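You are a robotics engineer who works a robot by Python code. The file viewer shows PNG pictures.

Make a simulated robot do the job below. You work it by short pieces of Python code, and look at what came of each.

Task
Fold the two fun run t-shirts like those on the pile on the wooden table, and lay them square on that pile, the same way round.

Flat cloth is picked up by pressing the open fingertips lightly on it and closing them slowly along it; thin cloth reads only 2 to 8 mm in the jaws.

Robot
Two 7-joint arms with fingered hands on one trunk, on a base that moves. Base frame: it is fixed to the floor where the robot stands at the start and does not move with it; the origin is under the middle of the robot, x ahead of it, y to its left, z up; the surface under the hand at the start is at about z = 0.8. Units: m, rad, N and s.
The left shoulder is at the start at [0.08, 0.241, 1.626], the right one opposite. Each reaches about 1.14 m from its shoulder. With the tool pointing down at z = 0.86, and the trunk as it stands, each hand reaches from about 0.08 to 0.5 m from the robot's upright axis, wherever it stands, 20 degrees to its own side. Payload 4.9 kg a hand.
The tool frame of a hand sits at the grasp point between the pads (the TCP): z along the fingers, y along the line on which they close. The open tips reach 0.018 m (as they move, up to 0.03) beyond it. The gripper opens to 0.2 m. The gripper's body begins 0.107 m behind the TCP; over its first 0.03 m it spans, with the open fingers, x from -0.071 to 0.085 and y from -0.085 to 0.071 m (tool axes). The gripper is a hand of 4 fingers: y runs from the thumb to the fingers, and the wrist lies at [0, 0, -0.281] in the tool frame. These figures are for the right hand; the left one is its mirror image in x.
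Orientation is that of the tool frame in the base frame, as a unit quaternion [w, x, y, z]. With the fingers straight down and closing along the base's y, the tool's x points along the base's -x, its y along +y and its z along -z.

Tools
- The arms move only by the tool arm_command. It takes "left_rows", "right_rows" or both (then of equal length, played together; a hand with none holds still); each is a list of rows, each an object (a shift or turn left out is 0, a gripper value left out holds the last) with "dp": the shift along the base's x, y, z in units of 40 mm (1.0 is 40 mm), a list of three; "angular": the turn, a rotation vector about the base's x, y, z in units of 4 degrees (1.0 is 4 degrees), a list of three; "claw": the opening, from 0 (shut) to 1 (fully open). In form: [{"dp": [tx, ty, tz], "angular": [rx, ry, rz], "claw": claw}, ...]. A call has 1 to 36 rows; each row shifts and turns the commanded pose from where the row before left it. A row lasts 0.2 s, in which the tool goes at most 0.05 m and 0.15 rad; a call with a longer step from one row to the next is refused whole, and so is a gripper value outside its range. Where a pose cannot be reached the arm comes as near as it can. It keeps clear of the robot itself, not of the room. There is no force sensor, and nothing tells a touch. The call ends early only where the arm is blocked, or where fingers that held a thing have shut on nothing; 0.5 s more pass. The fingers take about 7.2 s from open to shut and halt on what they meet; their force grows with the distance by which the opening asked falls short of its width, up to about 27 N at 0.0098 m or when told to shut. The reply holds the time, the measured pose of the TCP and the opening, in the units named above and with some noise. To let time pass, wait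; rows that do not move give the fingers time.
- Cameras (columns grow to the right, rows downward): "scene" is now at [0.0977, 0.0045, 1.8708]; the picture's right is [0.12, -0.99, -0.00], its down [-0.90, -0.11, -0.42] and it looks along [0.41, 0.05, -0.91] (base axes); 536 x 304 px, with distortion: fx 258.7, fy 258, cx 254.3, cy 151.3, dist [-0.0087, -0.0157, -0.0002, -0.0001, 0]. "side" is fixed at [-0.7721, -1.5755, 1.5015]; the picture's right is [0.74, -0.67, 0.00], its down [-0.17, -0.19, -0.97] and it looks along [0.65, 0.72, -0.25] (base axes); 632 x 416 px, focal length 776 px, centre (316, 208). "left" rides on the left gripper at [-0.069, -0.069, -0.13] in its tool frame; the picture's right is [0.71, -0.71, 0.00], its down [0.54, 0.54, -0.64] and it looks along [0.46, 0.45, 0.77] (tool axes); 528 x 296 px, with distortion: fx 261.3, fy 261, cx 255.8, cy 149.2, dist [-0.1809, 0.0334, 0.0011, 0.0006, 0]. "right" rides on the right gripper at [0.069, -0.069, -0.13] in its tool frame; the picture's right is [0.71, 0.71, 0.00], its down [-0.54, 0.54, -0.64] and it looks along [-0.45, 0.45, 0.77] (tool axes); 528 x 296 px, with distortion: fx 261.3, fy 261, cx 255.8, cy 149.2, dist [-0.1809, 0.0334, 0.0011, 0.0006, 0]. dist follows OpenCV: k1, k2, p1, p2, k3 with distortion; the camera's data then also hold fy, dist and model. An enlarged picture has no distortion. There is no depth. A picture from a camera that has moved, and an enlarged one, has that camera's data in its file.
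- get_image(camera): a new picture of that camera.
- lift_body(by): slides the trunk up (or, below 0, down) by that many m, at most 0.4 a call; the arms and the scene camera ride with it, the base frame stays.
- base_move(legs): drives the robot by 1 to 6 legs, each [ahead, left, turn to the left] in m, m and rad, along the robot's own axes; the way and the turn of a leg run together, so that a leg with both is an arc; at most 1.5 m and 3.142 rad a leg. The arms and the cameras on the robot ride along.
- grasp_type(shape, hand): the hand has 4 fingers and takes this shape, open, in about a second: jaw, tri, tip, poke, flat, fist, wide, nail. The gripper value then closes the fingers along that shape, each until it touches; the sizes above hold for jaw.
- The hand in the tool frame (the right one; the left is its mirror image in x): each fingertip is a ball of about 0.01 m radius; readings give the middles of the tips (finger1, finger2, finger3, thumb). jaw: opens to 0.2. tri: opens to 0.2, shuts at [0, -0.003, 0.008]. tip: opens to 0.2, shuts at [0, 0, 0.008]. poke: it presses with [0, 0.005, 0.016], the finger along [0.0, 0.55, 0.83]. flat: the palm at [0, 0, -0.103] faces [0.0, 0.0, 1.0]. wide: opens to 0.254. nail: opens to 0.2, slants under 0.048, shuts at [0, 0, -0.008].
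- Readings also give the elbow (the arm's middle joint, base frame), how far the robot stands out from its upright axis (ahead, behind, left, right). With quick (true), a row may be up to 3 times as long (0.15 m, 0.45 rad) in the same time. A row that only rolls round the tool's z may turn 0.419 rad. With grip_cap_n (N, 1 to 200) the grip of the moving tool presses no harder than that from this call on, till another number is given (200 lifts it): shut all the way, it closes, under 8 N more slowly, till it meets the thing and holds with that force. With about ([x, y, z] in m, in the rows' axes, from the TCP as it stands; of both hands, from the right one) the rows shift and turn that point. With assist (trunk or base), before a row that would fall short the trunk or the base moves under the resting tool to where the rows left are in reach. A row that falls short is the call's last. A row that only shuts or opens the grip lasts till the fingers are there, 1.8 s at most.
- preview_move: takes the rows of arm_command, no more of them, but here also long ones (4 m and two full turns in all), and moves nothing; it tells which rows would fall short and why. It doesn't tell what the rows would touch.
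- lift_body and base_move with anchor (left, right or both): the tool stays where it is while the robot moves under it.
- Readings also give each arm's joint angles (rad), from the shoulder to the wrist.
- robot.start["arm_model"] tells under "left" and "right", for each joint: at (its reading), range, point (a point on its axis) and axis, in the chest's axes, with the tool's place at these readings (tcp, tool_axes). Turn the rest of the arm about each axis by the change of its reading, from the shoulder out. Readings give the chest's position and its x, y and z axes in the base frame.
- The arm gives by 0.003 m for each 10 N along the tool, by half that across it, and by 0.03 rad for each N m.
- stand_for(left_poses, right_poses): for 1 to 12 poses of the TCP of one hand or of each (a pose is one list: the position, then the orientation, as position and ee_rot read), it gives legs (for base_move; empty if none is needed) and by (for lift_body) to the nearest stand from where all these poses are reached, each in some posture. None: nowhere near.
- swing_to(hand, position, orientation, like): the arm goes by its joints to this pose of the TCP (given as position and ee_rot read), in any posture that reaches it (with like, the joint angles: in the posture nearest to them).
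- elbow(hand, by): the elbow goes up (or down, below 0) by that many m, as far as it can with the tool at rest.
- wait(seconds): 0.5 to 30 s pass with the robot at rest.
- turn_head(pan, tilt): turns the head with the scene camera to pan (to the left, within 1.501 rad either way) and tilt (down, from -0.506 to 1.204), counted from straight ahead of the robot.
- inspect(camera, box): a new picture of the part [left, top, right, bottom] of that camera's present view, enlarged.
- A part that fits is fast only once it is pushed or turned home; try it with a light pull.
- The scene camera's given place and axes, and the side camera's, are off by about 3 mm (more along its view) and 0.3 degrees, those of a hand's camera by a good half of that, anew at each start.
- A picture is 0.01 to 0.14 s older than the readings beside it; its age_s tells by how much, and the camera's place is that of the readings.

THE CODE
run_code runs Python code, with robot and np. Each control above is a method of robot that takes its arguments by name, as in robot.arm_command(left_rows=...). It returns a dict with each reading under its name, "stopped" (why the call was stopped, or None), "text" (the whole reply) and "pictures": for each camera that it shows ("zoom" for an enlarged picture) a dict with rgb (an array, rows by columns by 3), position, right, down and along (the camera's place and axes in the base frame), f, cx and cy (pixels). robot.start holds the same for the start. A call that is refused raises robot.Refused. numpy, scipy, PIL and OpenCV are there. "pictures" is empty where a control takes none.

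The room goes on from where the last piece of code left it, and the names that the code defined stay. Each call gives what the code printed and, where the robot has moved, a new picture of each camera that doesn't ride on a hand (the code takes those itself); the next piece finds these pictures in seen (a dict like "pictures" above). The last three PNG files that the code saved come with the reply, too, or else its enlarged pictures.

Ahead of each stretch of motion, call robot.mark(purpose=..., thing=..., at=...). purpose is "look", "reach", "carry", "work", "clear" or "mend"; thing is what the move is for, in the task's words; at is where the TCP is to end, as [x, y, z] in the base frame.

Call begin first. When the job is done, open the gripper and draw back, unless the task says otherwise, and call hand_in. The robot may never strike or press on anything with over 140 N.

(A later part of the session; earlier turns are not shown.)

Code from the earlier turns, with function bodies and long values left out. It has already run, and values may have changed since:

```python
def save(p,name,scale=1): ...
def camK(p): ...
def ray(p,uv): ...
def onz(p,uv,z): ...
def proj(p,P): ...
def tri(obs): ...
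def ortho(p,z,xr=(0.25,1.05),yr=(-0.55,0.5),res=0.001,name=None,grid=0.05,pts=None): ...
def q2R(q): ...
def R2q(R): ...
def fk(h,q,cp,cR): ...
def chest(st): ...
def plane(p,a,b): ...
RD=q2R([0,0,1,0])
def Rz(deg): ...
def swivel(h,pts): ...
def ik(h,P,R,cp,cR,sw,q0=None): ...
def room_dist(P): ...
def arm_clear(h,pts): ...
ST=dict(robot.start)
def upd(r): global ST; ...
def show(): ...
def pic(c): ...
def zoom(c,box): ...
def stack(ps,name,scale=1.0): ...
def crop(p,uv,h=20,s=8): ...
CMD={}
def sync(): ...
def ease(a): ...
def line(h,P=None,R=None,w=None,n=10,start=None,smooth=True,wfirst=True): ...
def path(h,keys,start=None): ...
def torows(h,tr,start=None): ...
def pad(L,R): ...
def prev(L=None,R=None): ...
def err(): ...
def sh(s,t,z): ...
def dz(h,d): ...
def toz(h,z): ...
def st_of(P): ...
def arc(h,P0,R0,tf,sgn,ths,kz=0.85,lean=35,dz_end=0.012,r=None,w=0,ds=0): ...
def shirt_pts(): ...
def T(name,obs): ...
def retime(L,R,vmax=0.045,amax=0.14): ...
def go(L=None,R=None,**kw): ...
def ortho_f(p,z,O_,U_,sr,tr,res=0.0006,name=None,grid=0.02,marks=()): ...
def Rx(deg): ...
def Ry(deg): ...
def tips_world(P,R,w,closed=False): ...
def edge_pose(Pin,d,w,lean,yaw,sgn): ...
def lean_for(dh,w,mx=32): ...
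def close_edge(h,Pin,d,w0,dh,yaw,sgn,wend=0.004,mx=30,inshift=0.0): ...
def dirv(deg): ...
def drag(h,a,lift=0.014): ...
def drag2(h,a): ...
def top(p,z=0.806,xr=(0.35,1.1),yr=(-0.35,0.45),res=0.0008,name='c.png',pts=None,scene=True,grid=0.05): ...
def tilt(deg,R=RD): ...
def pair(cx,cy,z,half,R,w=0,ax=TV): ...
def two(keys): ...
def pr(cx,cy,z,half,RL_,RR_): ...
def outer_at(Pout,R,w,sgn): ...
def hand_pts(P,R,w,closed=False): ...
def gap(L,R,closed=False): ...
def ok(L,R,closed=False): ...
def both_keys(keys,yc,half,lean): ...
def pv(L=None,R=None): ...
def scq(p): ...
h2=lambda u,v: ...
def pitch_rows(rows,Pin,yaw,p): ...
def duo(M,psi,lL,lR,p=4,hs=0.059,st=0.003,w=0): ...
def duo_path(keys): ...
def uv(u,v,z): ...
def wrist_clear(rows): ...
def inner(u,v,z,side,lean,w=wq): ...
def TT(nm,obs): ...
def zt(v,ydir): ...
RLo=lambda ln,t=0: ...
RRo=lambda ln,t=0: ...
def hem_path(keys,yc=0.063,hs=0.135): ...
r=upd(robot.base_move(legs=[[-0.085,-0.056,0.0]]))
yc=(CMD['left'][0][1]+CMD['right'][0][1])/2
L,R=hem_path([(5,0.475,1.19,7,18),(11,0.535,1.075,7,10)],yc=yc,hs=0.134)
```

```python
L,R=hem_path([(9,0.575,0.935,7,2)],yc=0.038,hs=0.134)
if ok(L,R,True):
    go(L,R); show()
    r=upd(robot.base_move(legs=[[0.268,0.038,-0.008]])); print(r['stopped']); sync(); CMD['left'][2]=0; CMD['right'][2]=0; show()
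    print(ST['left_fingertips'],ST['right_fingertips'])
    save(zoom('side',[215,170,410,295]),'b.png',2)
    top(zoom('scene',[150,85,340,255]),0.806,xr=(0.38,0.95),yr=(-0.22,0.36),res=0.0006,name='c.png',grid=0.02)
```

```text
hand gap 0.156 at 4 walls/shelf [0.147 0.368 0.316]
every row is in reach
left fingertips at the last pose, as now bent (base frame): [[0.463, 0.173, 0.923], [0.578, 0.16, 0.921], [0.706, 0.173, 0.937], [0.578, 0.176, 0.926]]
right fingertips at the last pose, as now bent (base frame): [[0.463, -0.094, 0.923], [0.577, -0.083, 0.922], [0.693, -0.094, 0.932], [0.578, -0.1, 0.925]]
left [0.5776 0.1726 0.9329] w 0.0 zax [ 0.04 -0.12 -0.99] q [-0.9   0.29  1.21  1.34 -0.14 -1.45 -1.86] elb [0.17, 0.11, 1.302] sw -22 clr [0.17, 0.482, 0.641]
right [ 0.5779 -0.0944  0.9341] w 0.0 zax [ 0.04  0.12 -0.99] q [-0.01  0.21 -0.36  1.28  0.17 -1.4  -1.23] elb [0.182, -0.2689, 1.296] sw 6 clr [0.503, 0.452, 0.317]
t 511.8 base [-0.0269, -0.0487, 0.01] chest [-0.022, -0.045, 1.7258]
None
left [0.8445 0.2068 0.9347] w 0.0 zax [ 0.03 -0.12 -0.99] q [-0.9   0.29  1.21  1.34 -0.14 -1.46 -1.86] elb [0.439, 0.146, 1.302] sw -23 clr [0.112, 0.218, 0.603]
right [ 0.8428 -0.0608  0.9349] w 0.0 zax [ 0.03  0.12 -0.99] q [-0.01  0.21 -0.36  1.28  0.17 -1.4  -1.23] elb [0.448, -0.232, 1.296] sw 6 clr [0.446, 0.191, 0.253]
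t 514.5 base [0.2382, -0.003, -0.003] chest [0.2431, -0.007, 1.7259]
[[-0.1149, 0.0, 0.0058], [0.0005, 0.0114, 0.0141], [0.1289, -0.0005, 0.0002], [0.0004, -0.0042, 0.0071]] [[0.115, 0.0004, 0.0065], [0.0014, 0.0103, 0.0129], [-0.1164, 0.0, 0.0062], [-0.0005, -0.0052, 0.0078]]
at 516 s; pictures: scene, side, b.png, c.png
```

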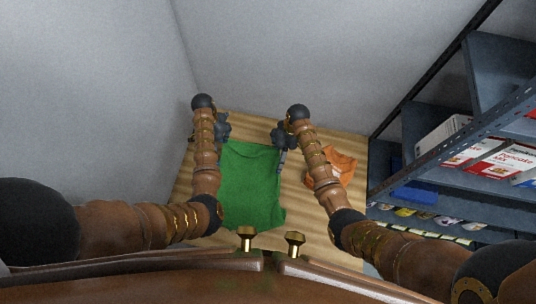

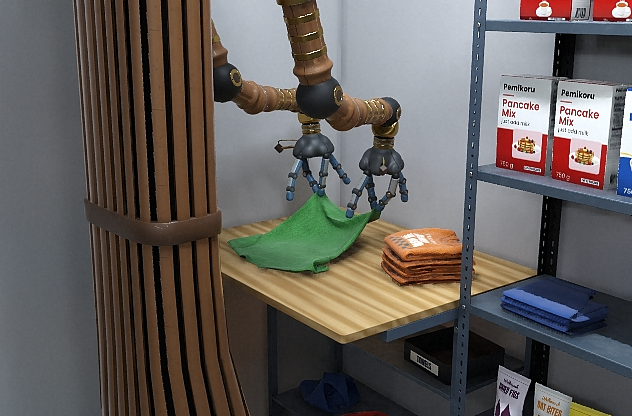

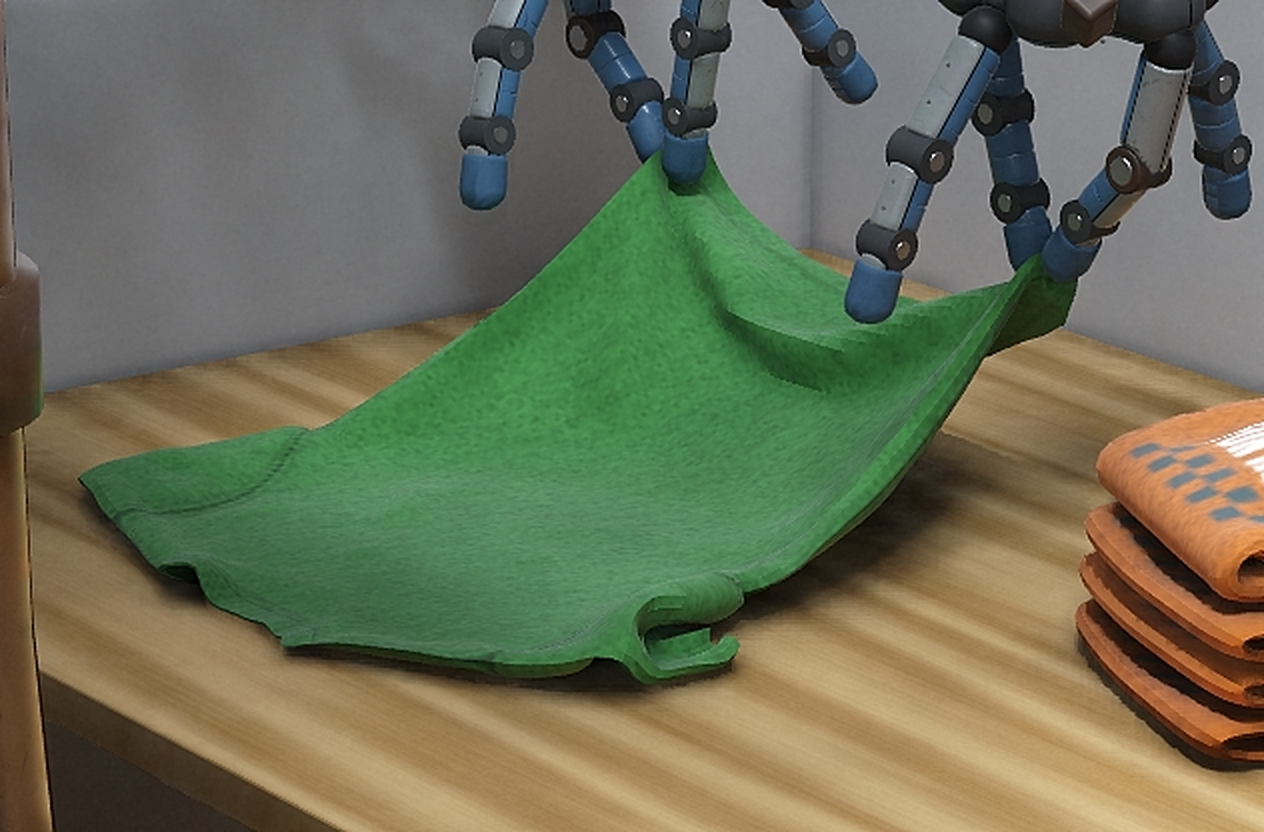

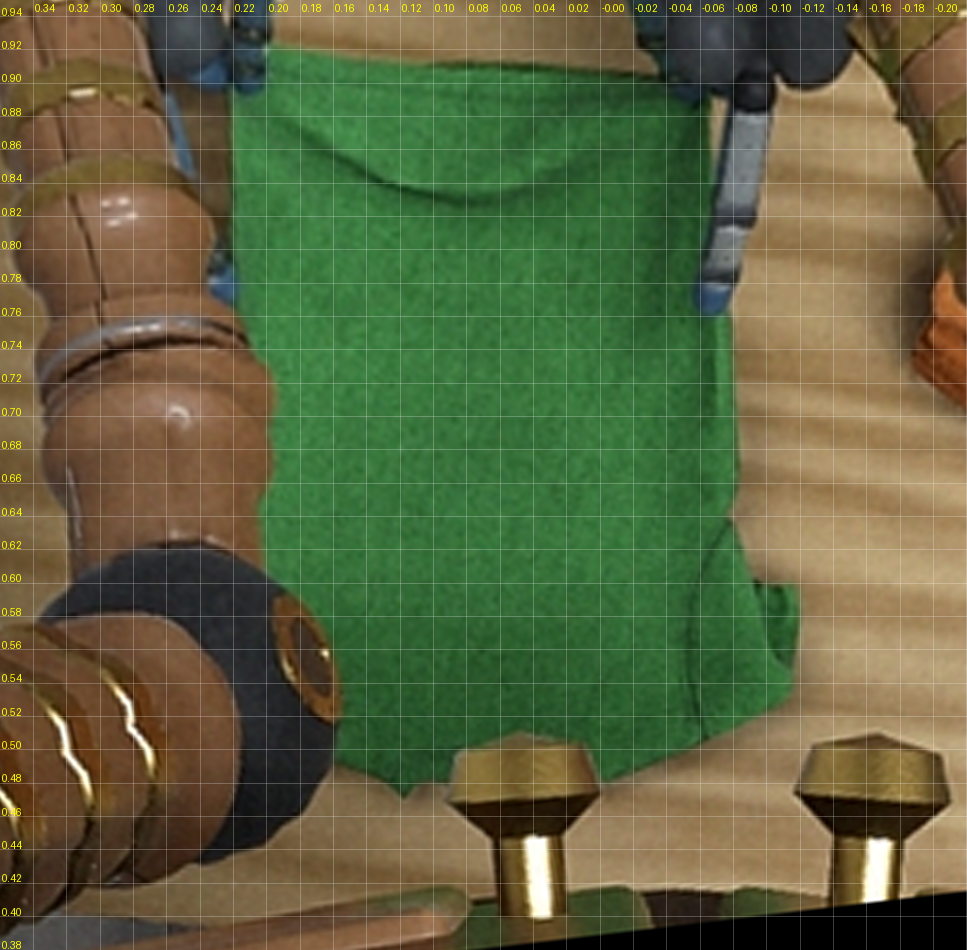

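```python
robot.mark(purpose='work',thing='green t-shirt, spread flat',at=[0.884,0.21,0.833])
L,R=hem_path([(8,0.885,0.833,6,2)],yc=0.072,hs=0.138)
R2=path('right',[(4,[0.885,-0.078,0.833],RRo(4,2),0.026),(9,[0.86,-0.075,0.885],RRo(3,3),0.034),(20,[0.60,0.02,0.91],Rz(8)*RD,0.034)],start=R[-1])
if ok(L,R+R2):
    go(L,R)
    robot.mark(purpose='reach',thing='green t-shirt, left sleeve',at=[0.58,0.25,0.825])
    go(None,R2); show()
    save(zoom('side',[215,170,410,295]),'b.png',2)
    top(zoom('scene',[150,85,340,255]),0.806,xr=(0.38,0.98),yr=(-0.22,0.36),res=0.0006,name='c.png',grid=0.02)
    stack([zoom('left',[0,0,528,296]),zoom('right',[0,0,528,296])],'a.png',1.6)
```

```text
hand gap 0.146 at 23 walls/shelf [0.111 0.03  0.34 ]
every row is in reach
left fingertips at the last pose, as now bent (base frame): [[0.772, 0.211, 0.822], [0.888, 0.198, 0.819], [1.016, 0.211, 0.836], [0.887, 0.214, 0.824]]
right fingertips at the last pose, as now bent (base frame): [[0.488, 0.004, 0.902], [0.6, 0.03, 0.896], [0.717, 0.036, 0.903], [0.603, 0.014, 0.901]]
left [0.8872 0.2117 0.8315] w 0.0 zax [ 0.04 -0.11 -0.99] q [-0.49  0.48  1.08  0.79 -0.35 -1.08 -1.93] elb [0.535, 0.16, 1.339] sw -38 clr [0.108, 0.177, 0.59]
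right [0.6016 0.0207 0.9097] w 0.0339 zax [-0.  0. -1.] q [-0.15 -0.16 -0.51  1.6  -0.08 -1.46 -1.05] elb [0.281, -0.233, 1.279] sw -7 clr [0.352, 0.432, 0.35]
t 522.7 base [0.2384, -0.0029, -0.003] chest [0.2446, -0.0062, 1.7258]
at 523 s; pictures: scene, side, b.png, c.png, a.png
```

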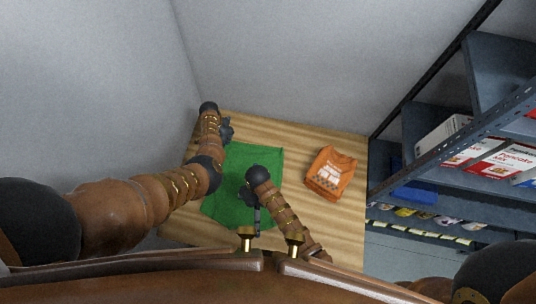

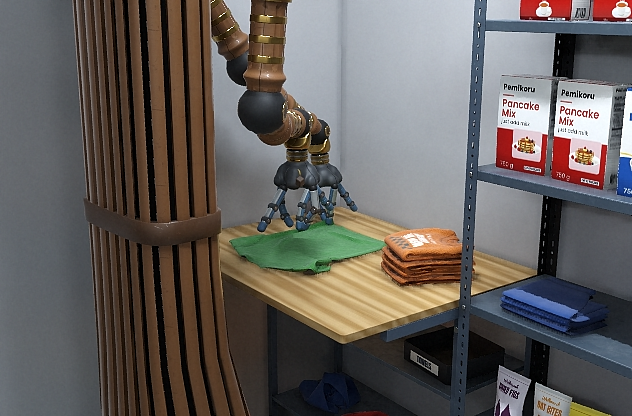

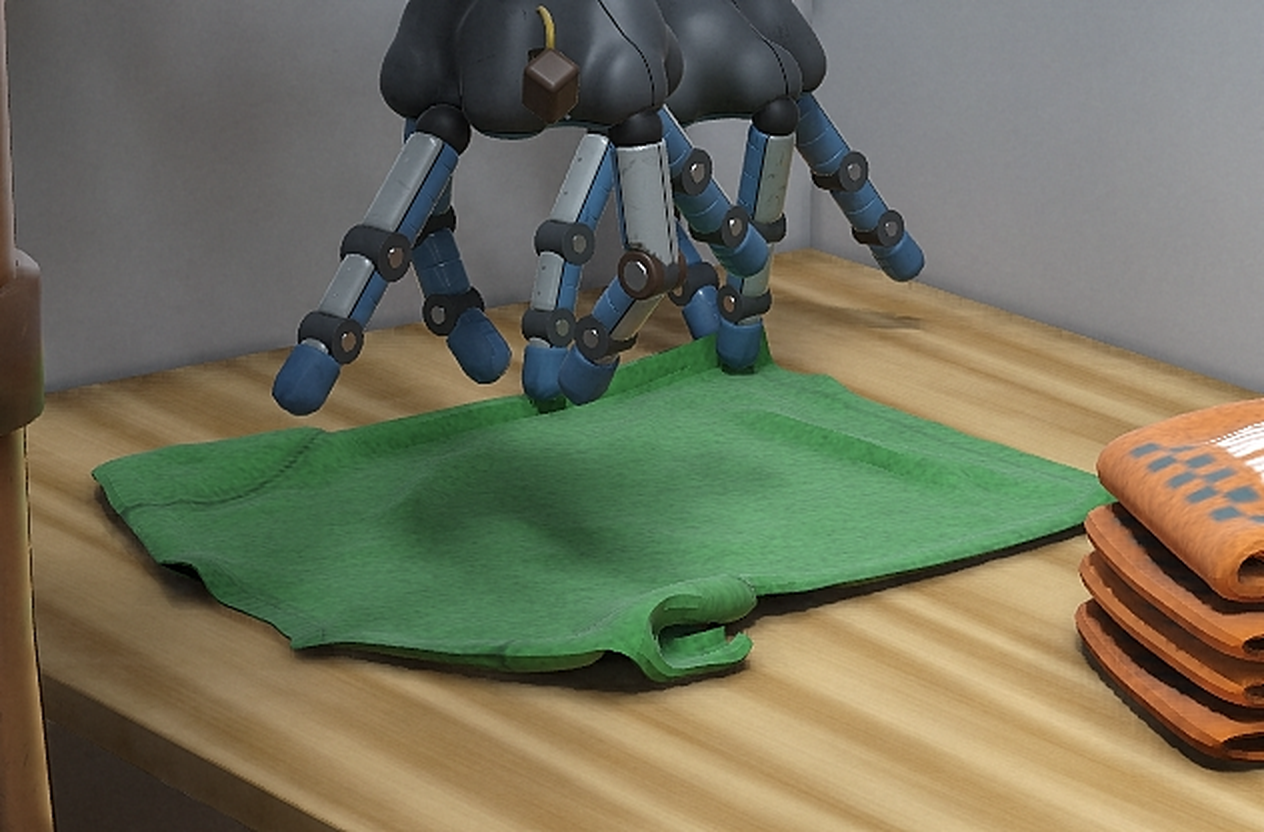

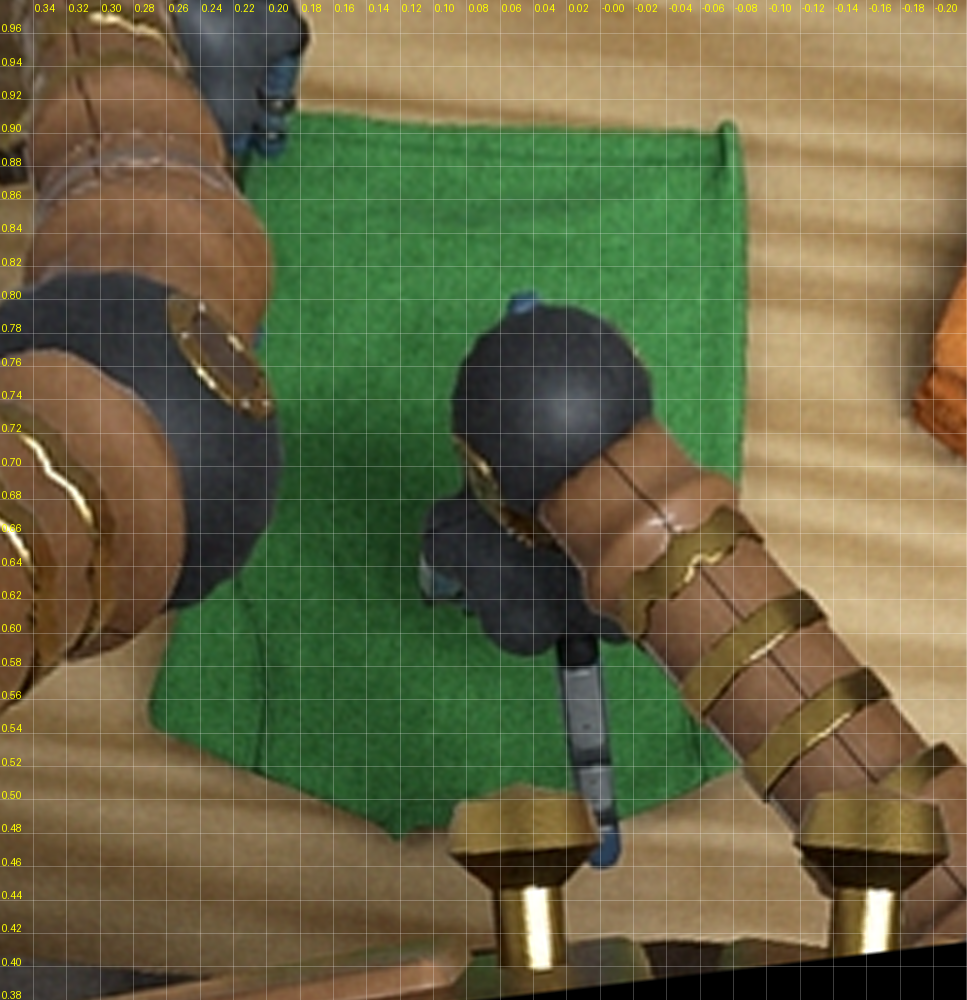

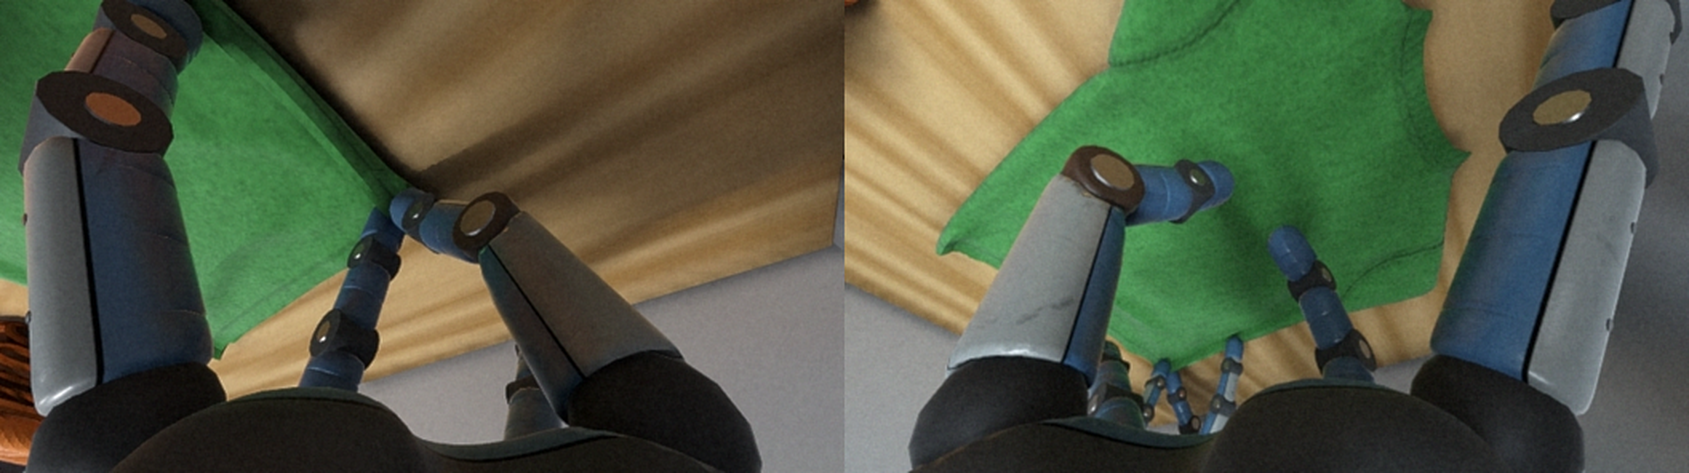

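```python
Ps=np.array([0.574,0.243,0.8215]); Rs=Rz(8)*RD; ws=0.028
R=path('right',[(6,[0.585,0.11,0.865],Rs,ws),(13,Ps+[0,-0.004,0.03],Rs,ws)])
print(pv(None,R+[[Ps,Rs,ws]]))
if ok(None,R):
    go(None,R); show()
    b=zoom('right',[88,0,428,220]); save(b,'a.png',2)
    top(b,0.812,xr=(0.48,0.68),yr=(0.14,0.32),res=0.0003,name='c.png',scene=False,grid=0.01,pts=[Ps])
    save(zoom('side',[200,40,420,280]),'b.png',2)
```

```text
every row is in reach
hand gap 0.009 at 9 walls/shelf [0.111 0.056 0.438]
every row is in reach
right fingertips at the last pose, as now bent (base frame): [[0.431, 0.219, 0.864], [0.572, 0.265, 0.843], [0.72, 0.259, 0.862], [0.58, 0.213, 0.843]]
at 523 s; pictures: scene, side
```

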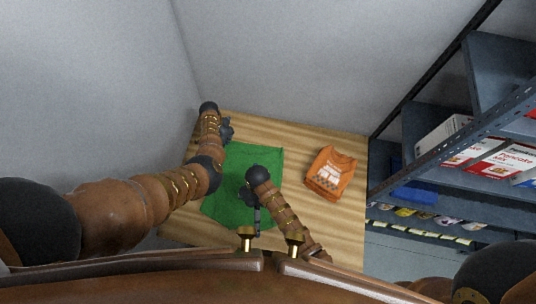

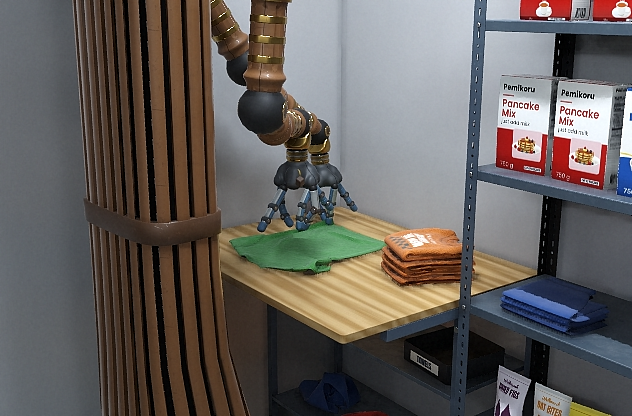

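```python
def gap(L,R,closed=None):
    L,R,n=pad(L or [CMD['left']],R or [CMD['right']]); g=[];wl=[]
    for l,r in zip(L,R):
        cl_=(l[2]==0 and CMD['left'][2]==0) if closed is None else closed
        cr_=(r[2]==0 and CMD['right'][2]==0) if closed is None else closed
        A=hand_pts(*l,cl_);B=hand_pts(*r,cr_)
        g.append(np.linalg.norm(A[:,None]-B[None],axis=2).min()-0.024)
        wl.append([d.min()-0.011 for d in room_dist(np.vstack([A,B]))])
    print('hand gap %.3f at %d'%(min(g),np.argmin(g)),'walls/shelf',np.min(wl,0).round(3))
    return min(g)>0.01 and np.min(wl)>0.012
def ok(L,R,closed=None):
    a=gap(L,R,closed); t=pv(L,R); print(t); return a and t.startswith('every row')
if ok(None,R):
    go(None,R); show()
    b=zoom('right',[88,0,428,220]); save(b,'a.png',2)
    top(b,0.812,xr=(0.48,0.68),yr=(0.14,0.32),res=0.0003,name='c.png',scene=False,grid=0.01,pts=[Ps])
    save(zoom('side',[200,40,420,280]),'b.png',2)
```

```text
hand gap 0.039 at 9 walls/shelf [0.111 0.086 0.438]
every row is in reach
left [0.8872 0.2123 0.8312] w 0.0 zax [ 0.04 -0.11 -0.99] q [-0.49  0.48  1.08  0.79 -0.35 -1.08 -1.93] elb [0.534, 0.159, 1.338] sw -38 clr [0.107, 0.177, 0.59]
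right [0.576  0.2396 0.8505] w 0.0285 zax [-0.  0. -1.] q [-0.64  0.37 -0.77  0.92  0.27 -1.2  -0.44] elb [0.453, -0.113, 1.319] sw 22 clr [0.136, 0.476, 0.346]
t 526.4 base [0.2384, -0.0029, -0.003] chest [0.2454, -0.0047, 1.7258]
at 526 s; pictures: scene, side, a.png, c.png, b.png
```

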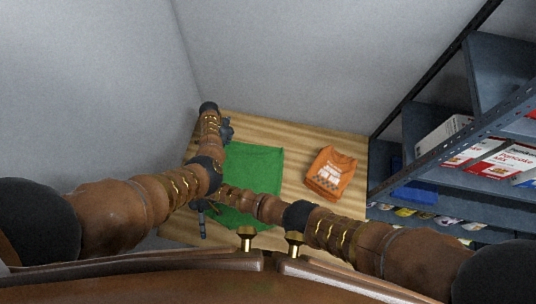

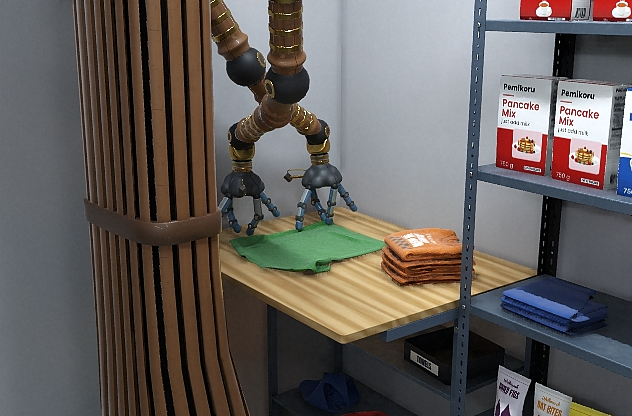

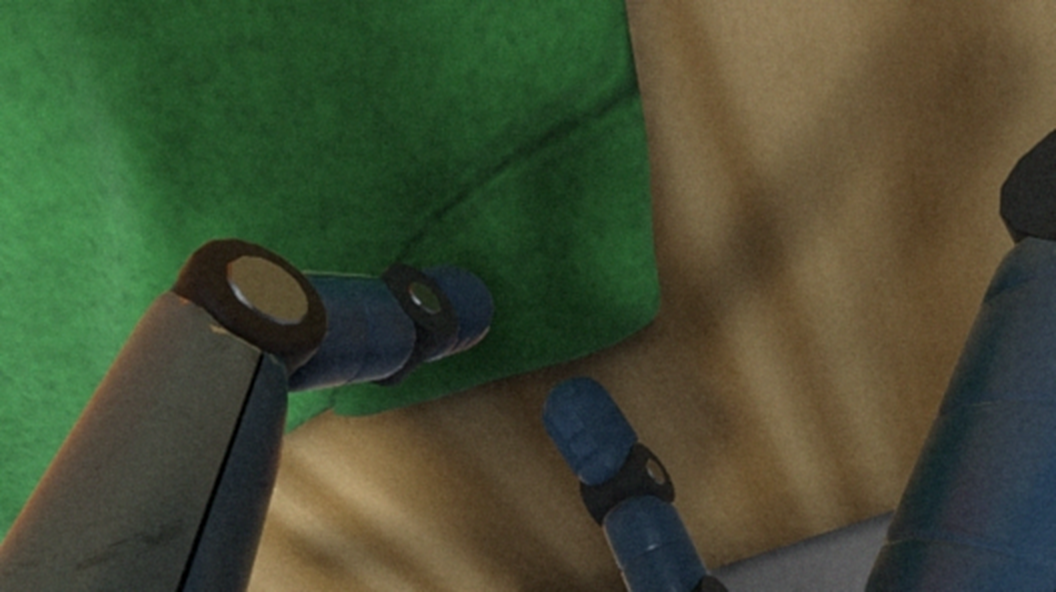

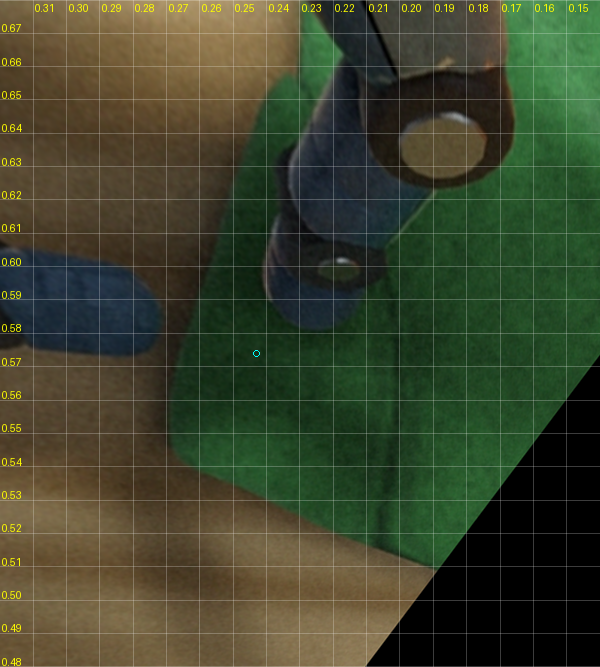

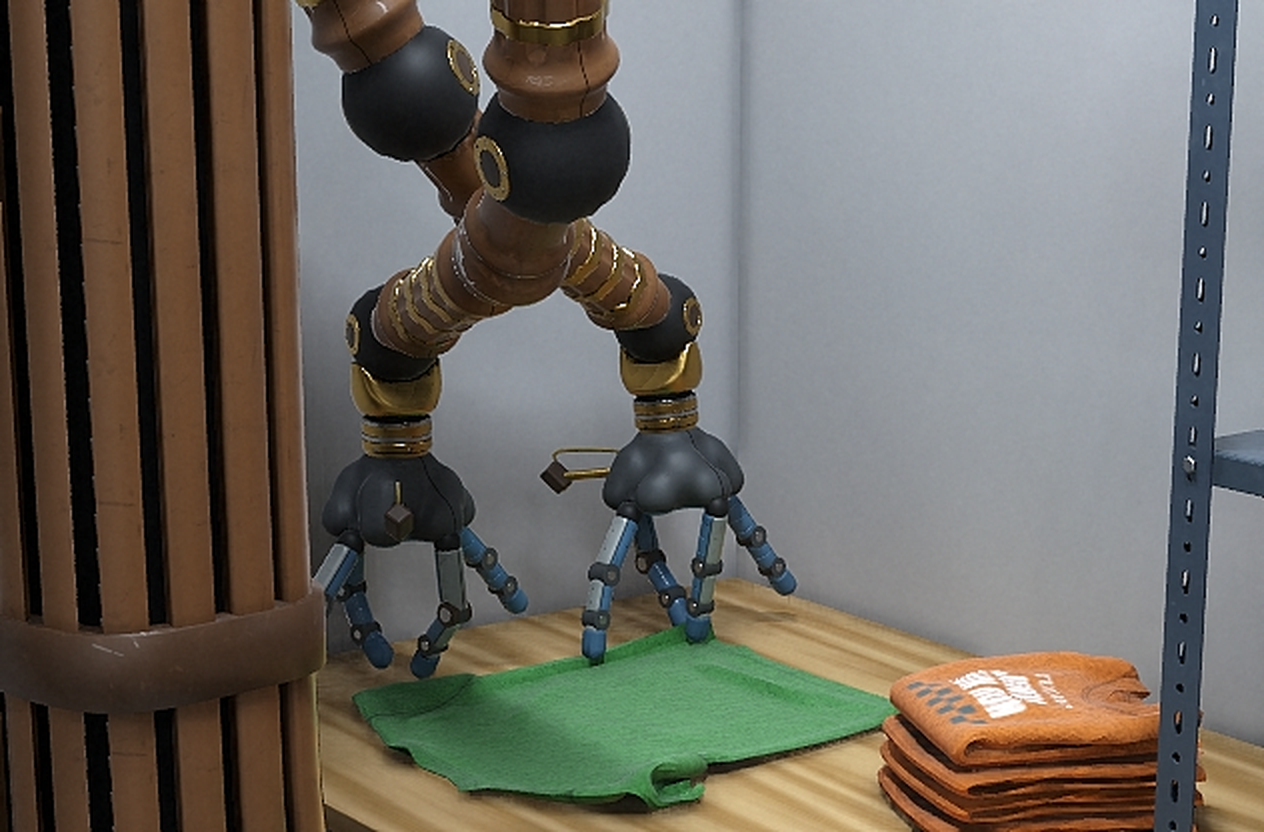

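```python
Ps=np.array([0.566,0.237,0.8212])
R=line('right',Ps,Rs,ws,n=5)+[[Ps,Rs,0]]*8
if ok(None,R):
    go(None,R); print(ST['right_fingertips'])
    robot.mark(purpose='work',thing='green t-shirt, fold left side',at=[0.567,0.07,0.845])
    R=path('right',[(8,[0.566,0.212,0.885],Rz(6)*RD*Rx(-6),0)])
    L=path('left',[(8,[0.886,0.195,0.862],RLo(2,4),0)])
    if ok(L,R):
        go(L,R); show(); print(ST['right_fingertips'])
        stack([zoom('left',[0,0,528,296]),zoom('right',[88,0,428,220])],'a.png',1.6)
        save(zoom('side',[215,180,365,285]),'b.png',2)
        top(zoom('scene',[150,85,340,255]),0.806,xr=(0.38,0.98),yr=(-0.22,0.36),res=0.0006,name='c.png',grid=0.02)
```

```text
hand gap 0.053 at 4 walls/shelf [0.111 0.086 0.646]
every row is in reach
[[0.1154, 0.0, 0.0064], [-0.0002, 0.0092, 0.0069], [-0.1168, -0.0005, 0.0057], [-0.0002, -0.0101, 0.0089]]
hand gap 0.075 at 3 walls/shelf [0.112 0.083 0.618]
every row is in reach
left [0.8879 0.1964 0.8603] w 0.0 zax [ 0.07 -0.04 -1.  ] q [-0.68  0.43  1.12  0.98 -0.35 -1.14 -1.83] elb [0.5, 0.135, 1.326] sw -33 clr [0.137, 0.182, 0.574]
right [0.5679 0.2117 0.8836] w 0.0 zax [-0.01  0.1  -0.99] q [-0.45  0.17 -0.74  1.23  0.17 -1.27 -0.53] elb [0.403, -0.177, 1.29] sw 10 clr [0.193, 0.477, 0.342]
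t 533.2 base [0.2384, -0.0029, -0.003] chest [0.2449, -0.0056, 1.7256]
[[0.1154, 0.0, 0.0064], [-0.0001, 0.0087, 0.0086], [-0.1168, -0.0005, 0.0057], [-0.0002, -0.0101, 0.0089]]
at 533 s; pictures: scene, side, a.png, b.png, c.png
```

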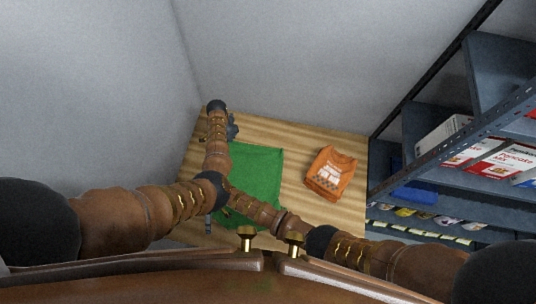

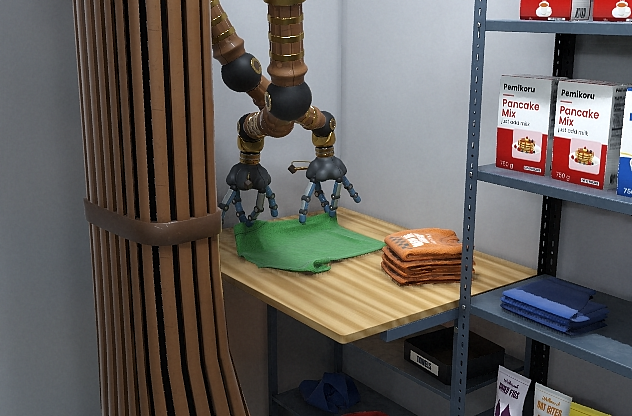

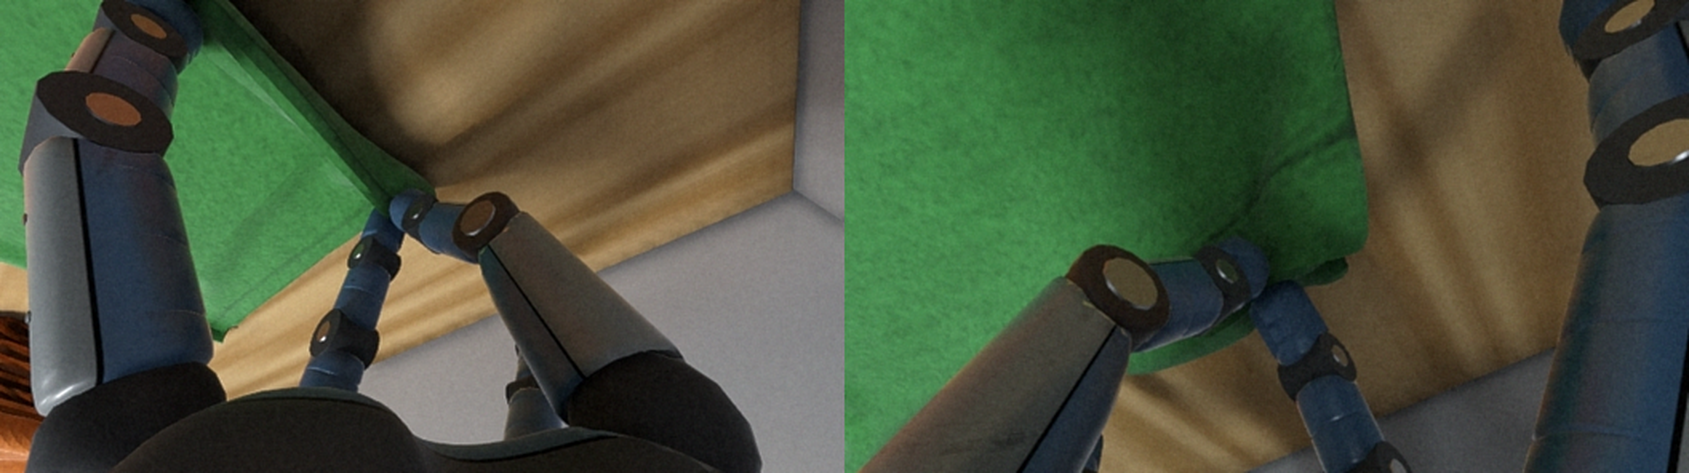

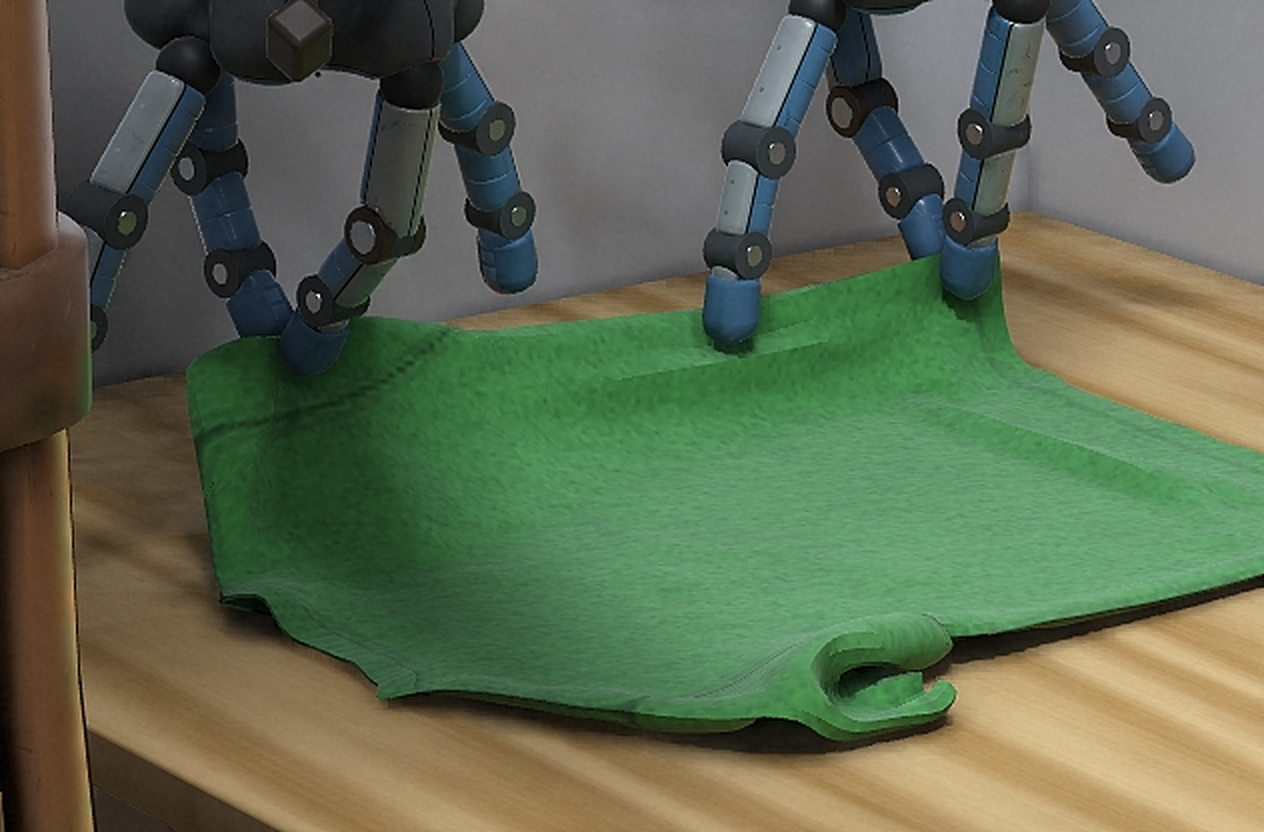

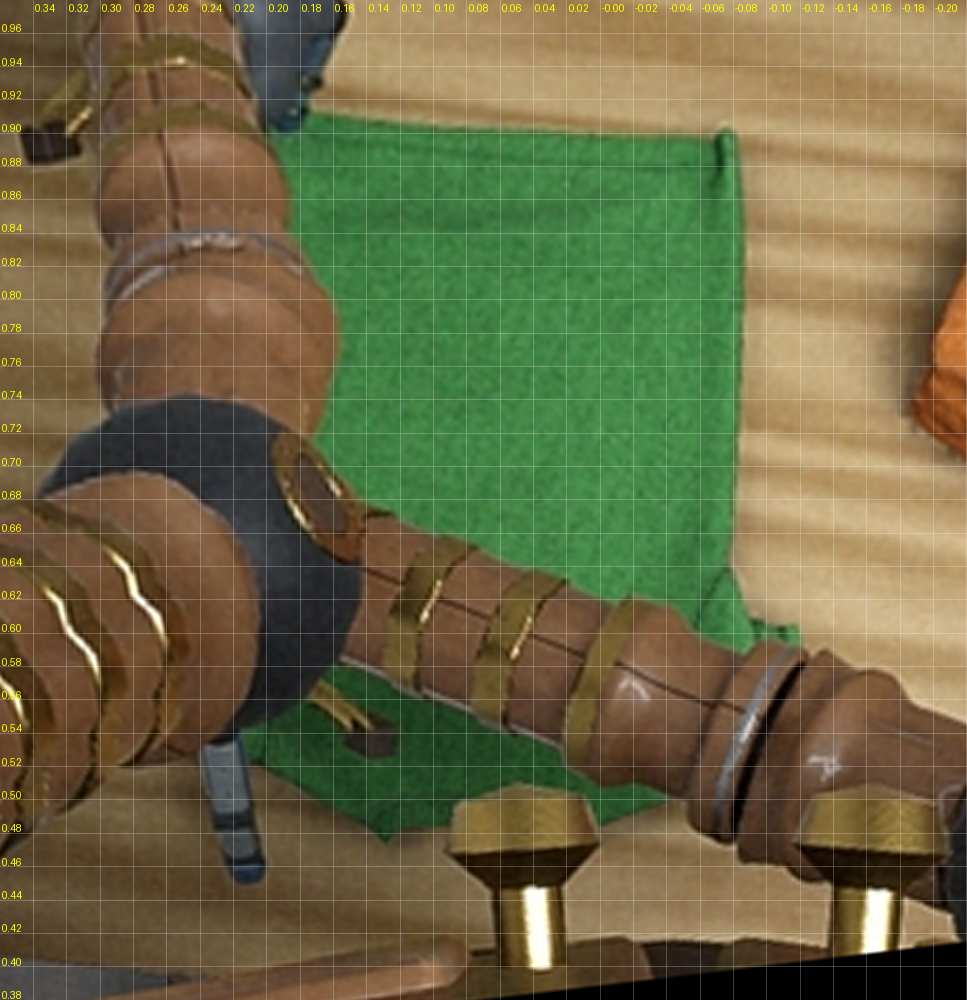

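```python
R=path('right',[(5,[0.567,0.165,0.888],Rz(3)*RD*Rx(-16),0),(9,[0.568,0.128,0.872],RD*Rx(-26),0),(14,[0.569,0.107,0.846],RD*Rx(-32),0)])
L=path('left',[(5,[0.885,0.162,0.868],RLo(-6,5),0),(9,[0.884,0.136,0.857],RLo(-11,6),0),(14,[0.884,0.120,0.841],RLo(-14,5),0)])
if ok(L,R):
    go(L,R); show()
    stack([zoom('left',[0,0,528,296]),zoom('right',[0,0,528,296])],'a.png',1.6)
    save(zoom('side',[225,190,385,285]),'b.png',2)
    top(zoom('scene',[150,85,340,255]),0.806,xr=(0.38,0.98),yr=(-0.22,0.36),res=0.0006,name='c.png',grid=0.02)
```

```text
hand gap 0.064 at 13 walls/shelf [0.137 0.079 0.477]
every row is in reach
left [0.8867 0.1201 0.8395] w 0.0 zax [ 0.08  0.24 -0.97] q [-0.74  0.52  1.02  0.7  -0.8  -1.   -1.35] elb [0.522, 0.095, 1.349] sw -39 clr [0.139, 0.173, 0.497]
right [0.5711 0.1074 0.8451] w 0.0 zax [ 0.    0.53 -0.85] q [-0.12 -0.21 -0.42  1.37  0.5  -0.95 -1.31] elb [0.26, -0.238, 1.281] sw -11 clr [0.417, 0.455, 0.35]
t 537.1 base [0.2384, -0.0029, -0.003] chest [0.2442, -0.0072, 1.7257]
at 539 s; pictures: scene, side, a.png, b.png, c.png
```

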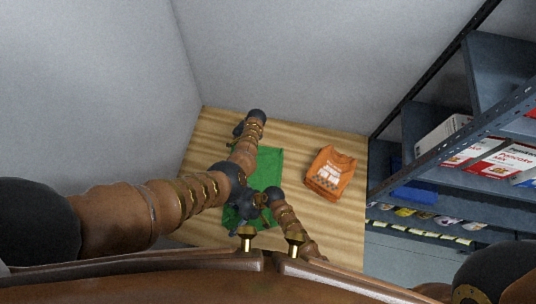

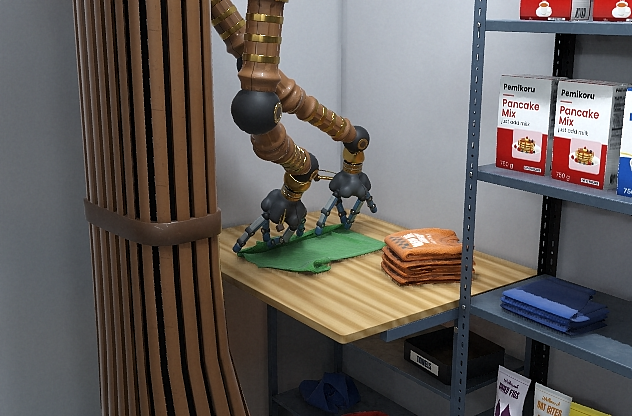

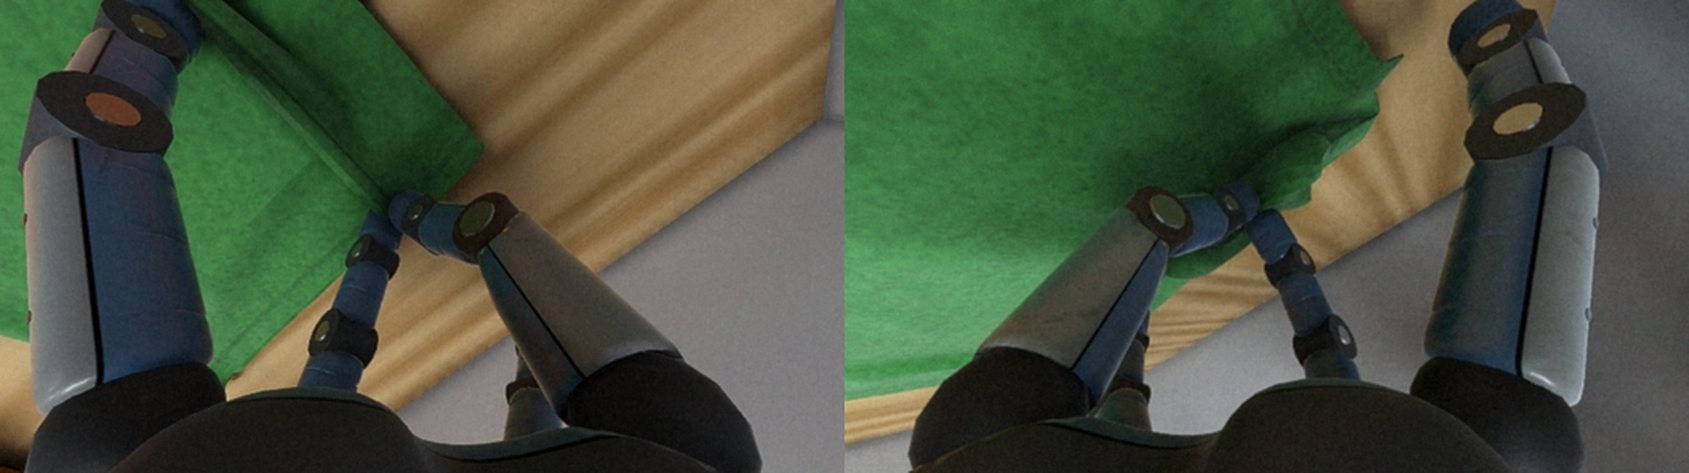

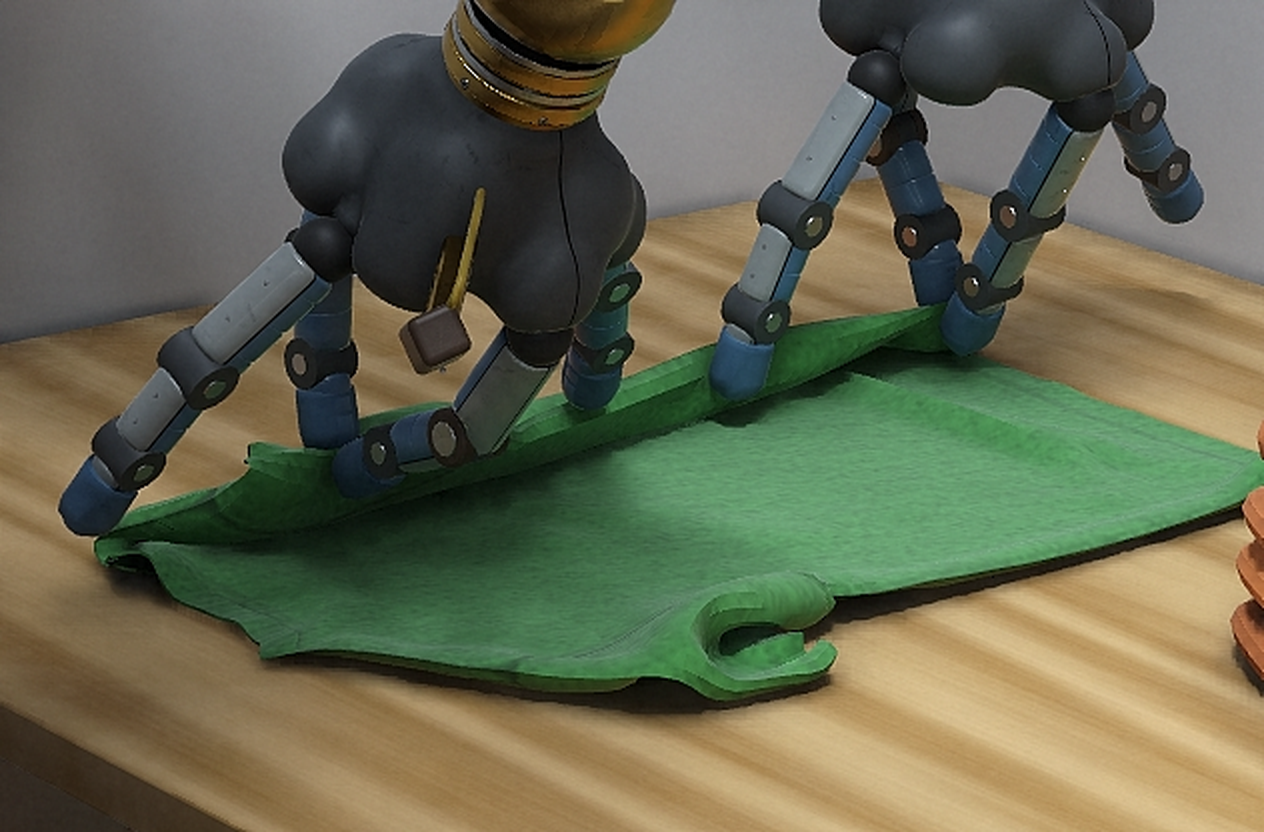

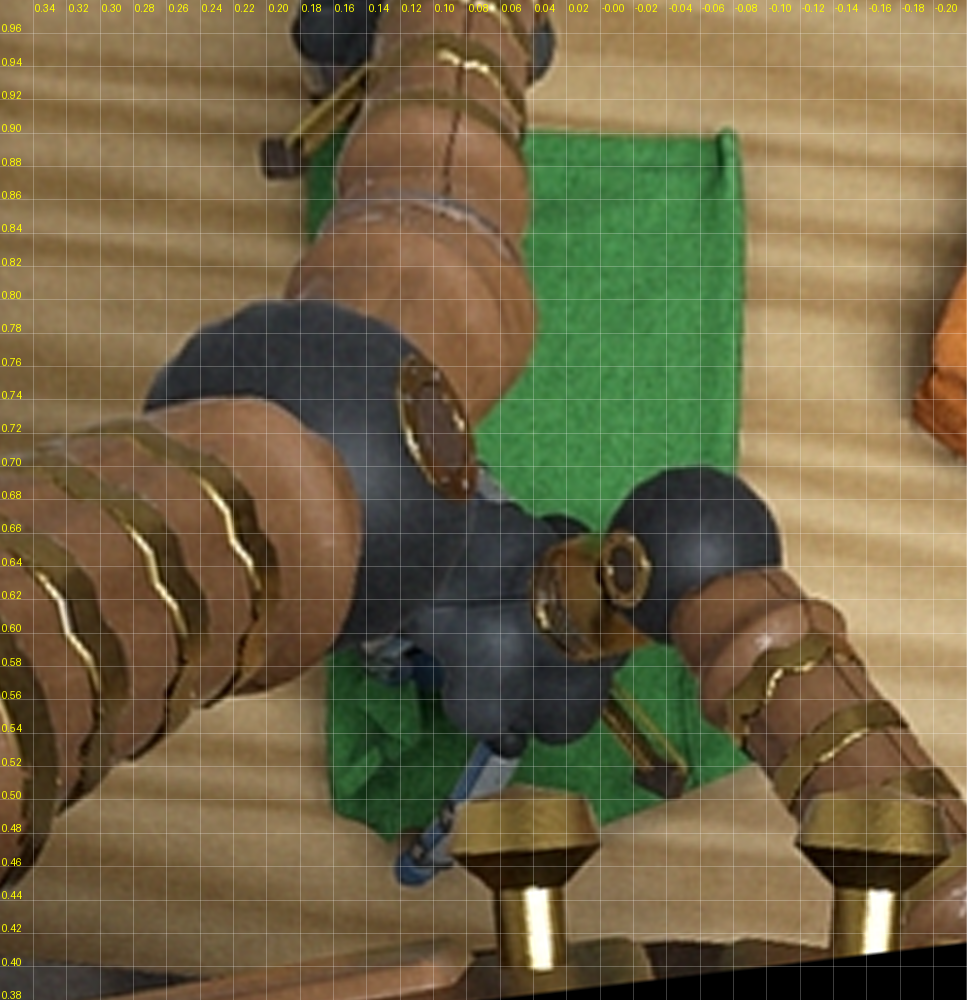

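```python
import inspect as _i
show()
top(zoom('scene',[150,85,340,255]),0.806,xr=(0.38,0.98),yr=(-0.22,0.36),res=0.0006,name='c.png',grid=0.02)
z=zoom('side',[225,190,385,285]); save(z,'s.png') if False else None
```

```text
left [0.8867 0.1201 0.8395] w 0.0 zax [ 0.08  0.24 -0.97] q [-0.74  0.52  1.02  0.7  -0.8  -1.   -1.35] elb [0.522, 0.095, 1.349] sw -39 clr [0.139, 0.173, 0.497]
right [0.5711 0.1074 0.8451] w 0.0 zax [ 0.    0.53 -0.85] q [-0.12 -0.21 -0.42  1.37  0.5  -0.95 -1.31] elb [0.26, -0.238, 1.281] sw -11 clr [0.417, 0.455, 0.35]
t 537.1 base [0.2384, -0.0029, -0.003] chest [0.2442, -0.0072, 1.7257]
at 540 s; pictures: c.png
```

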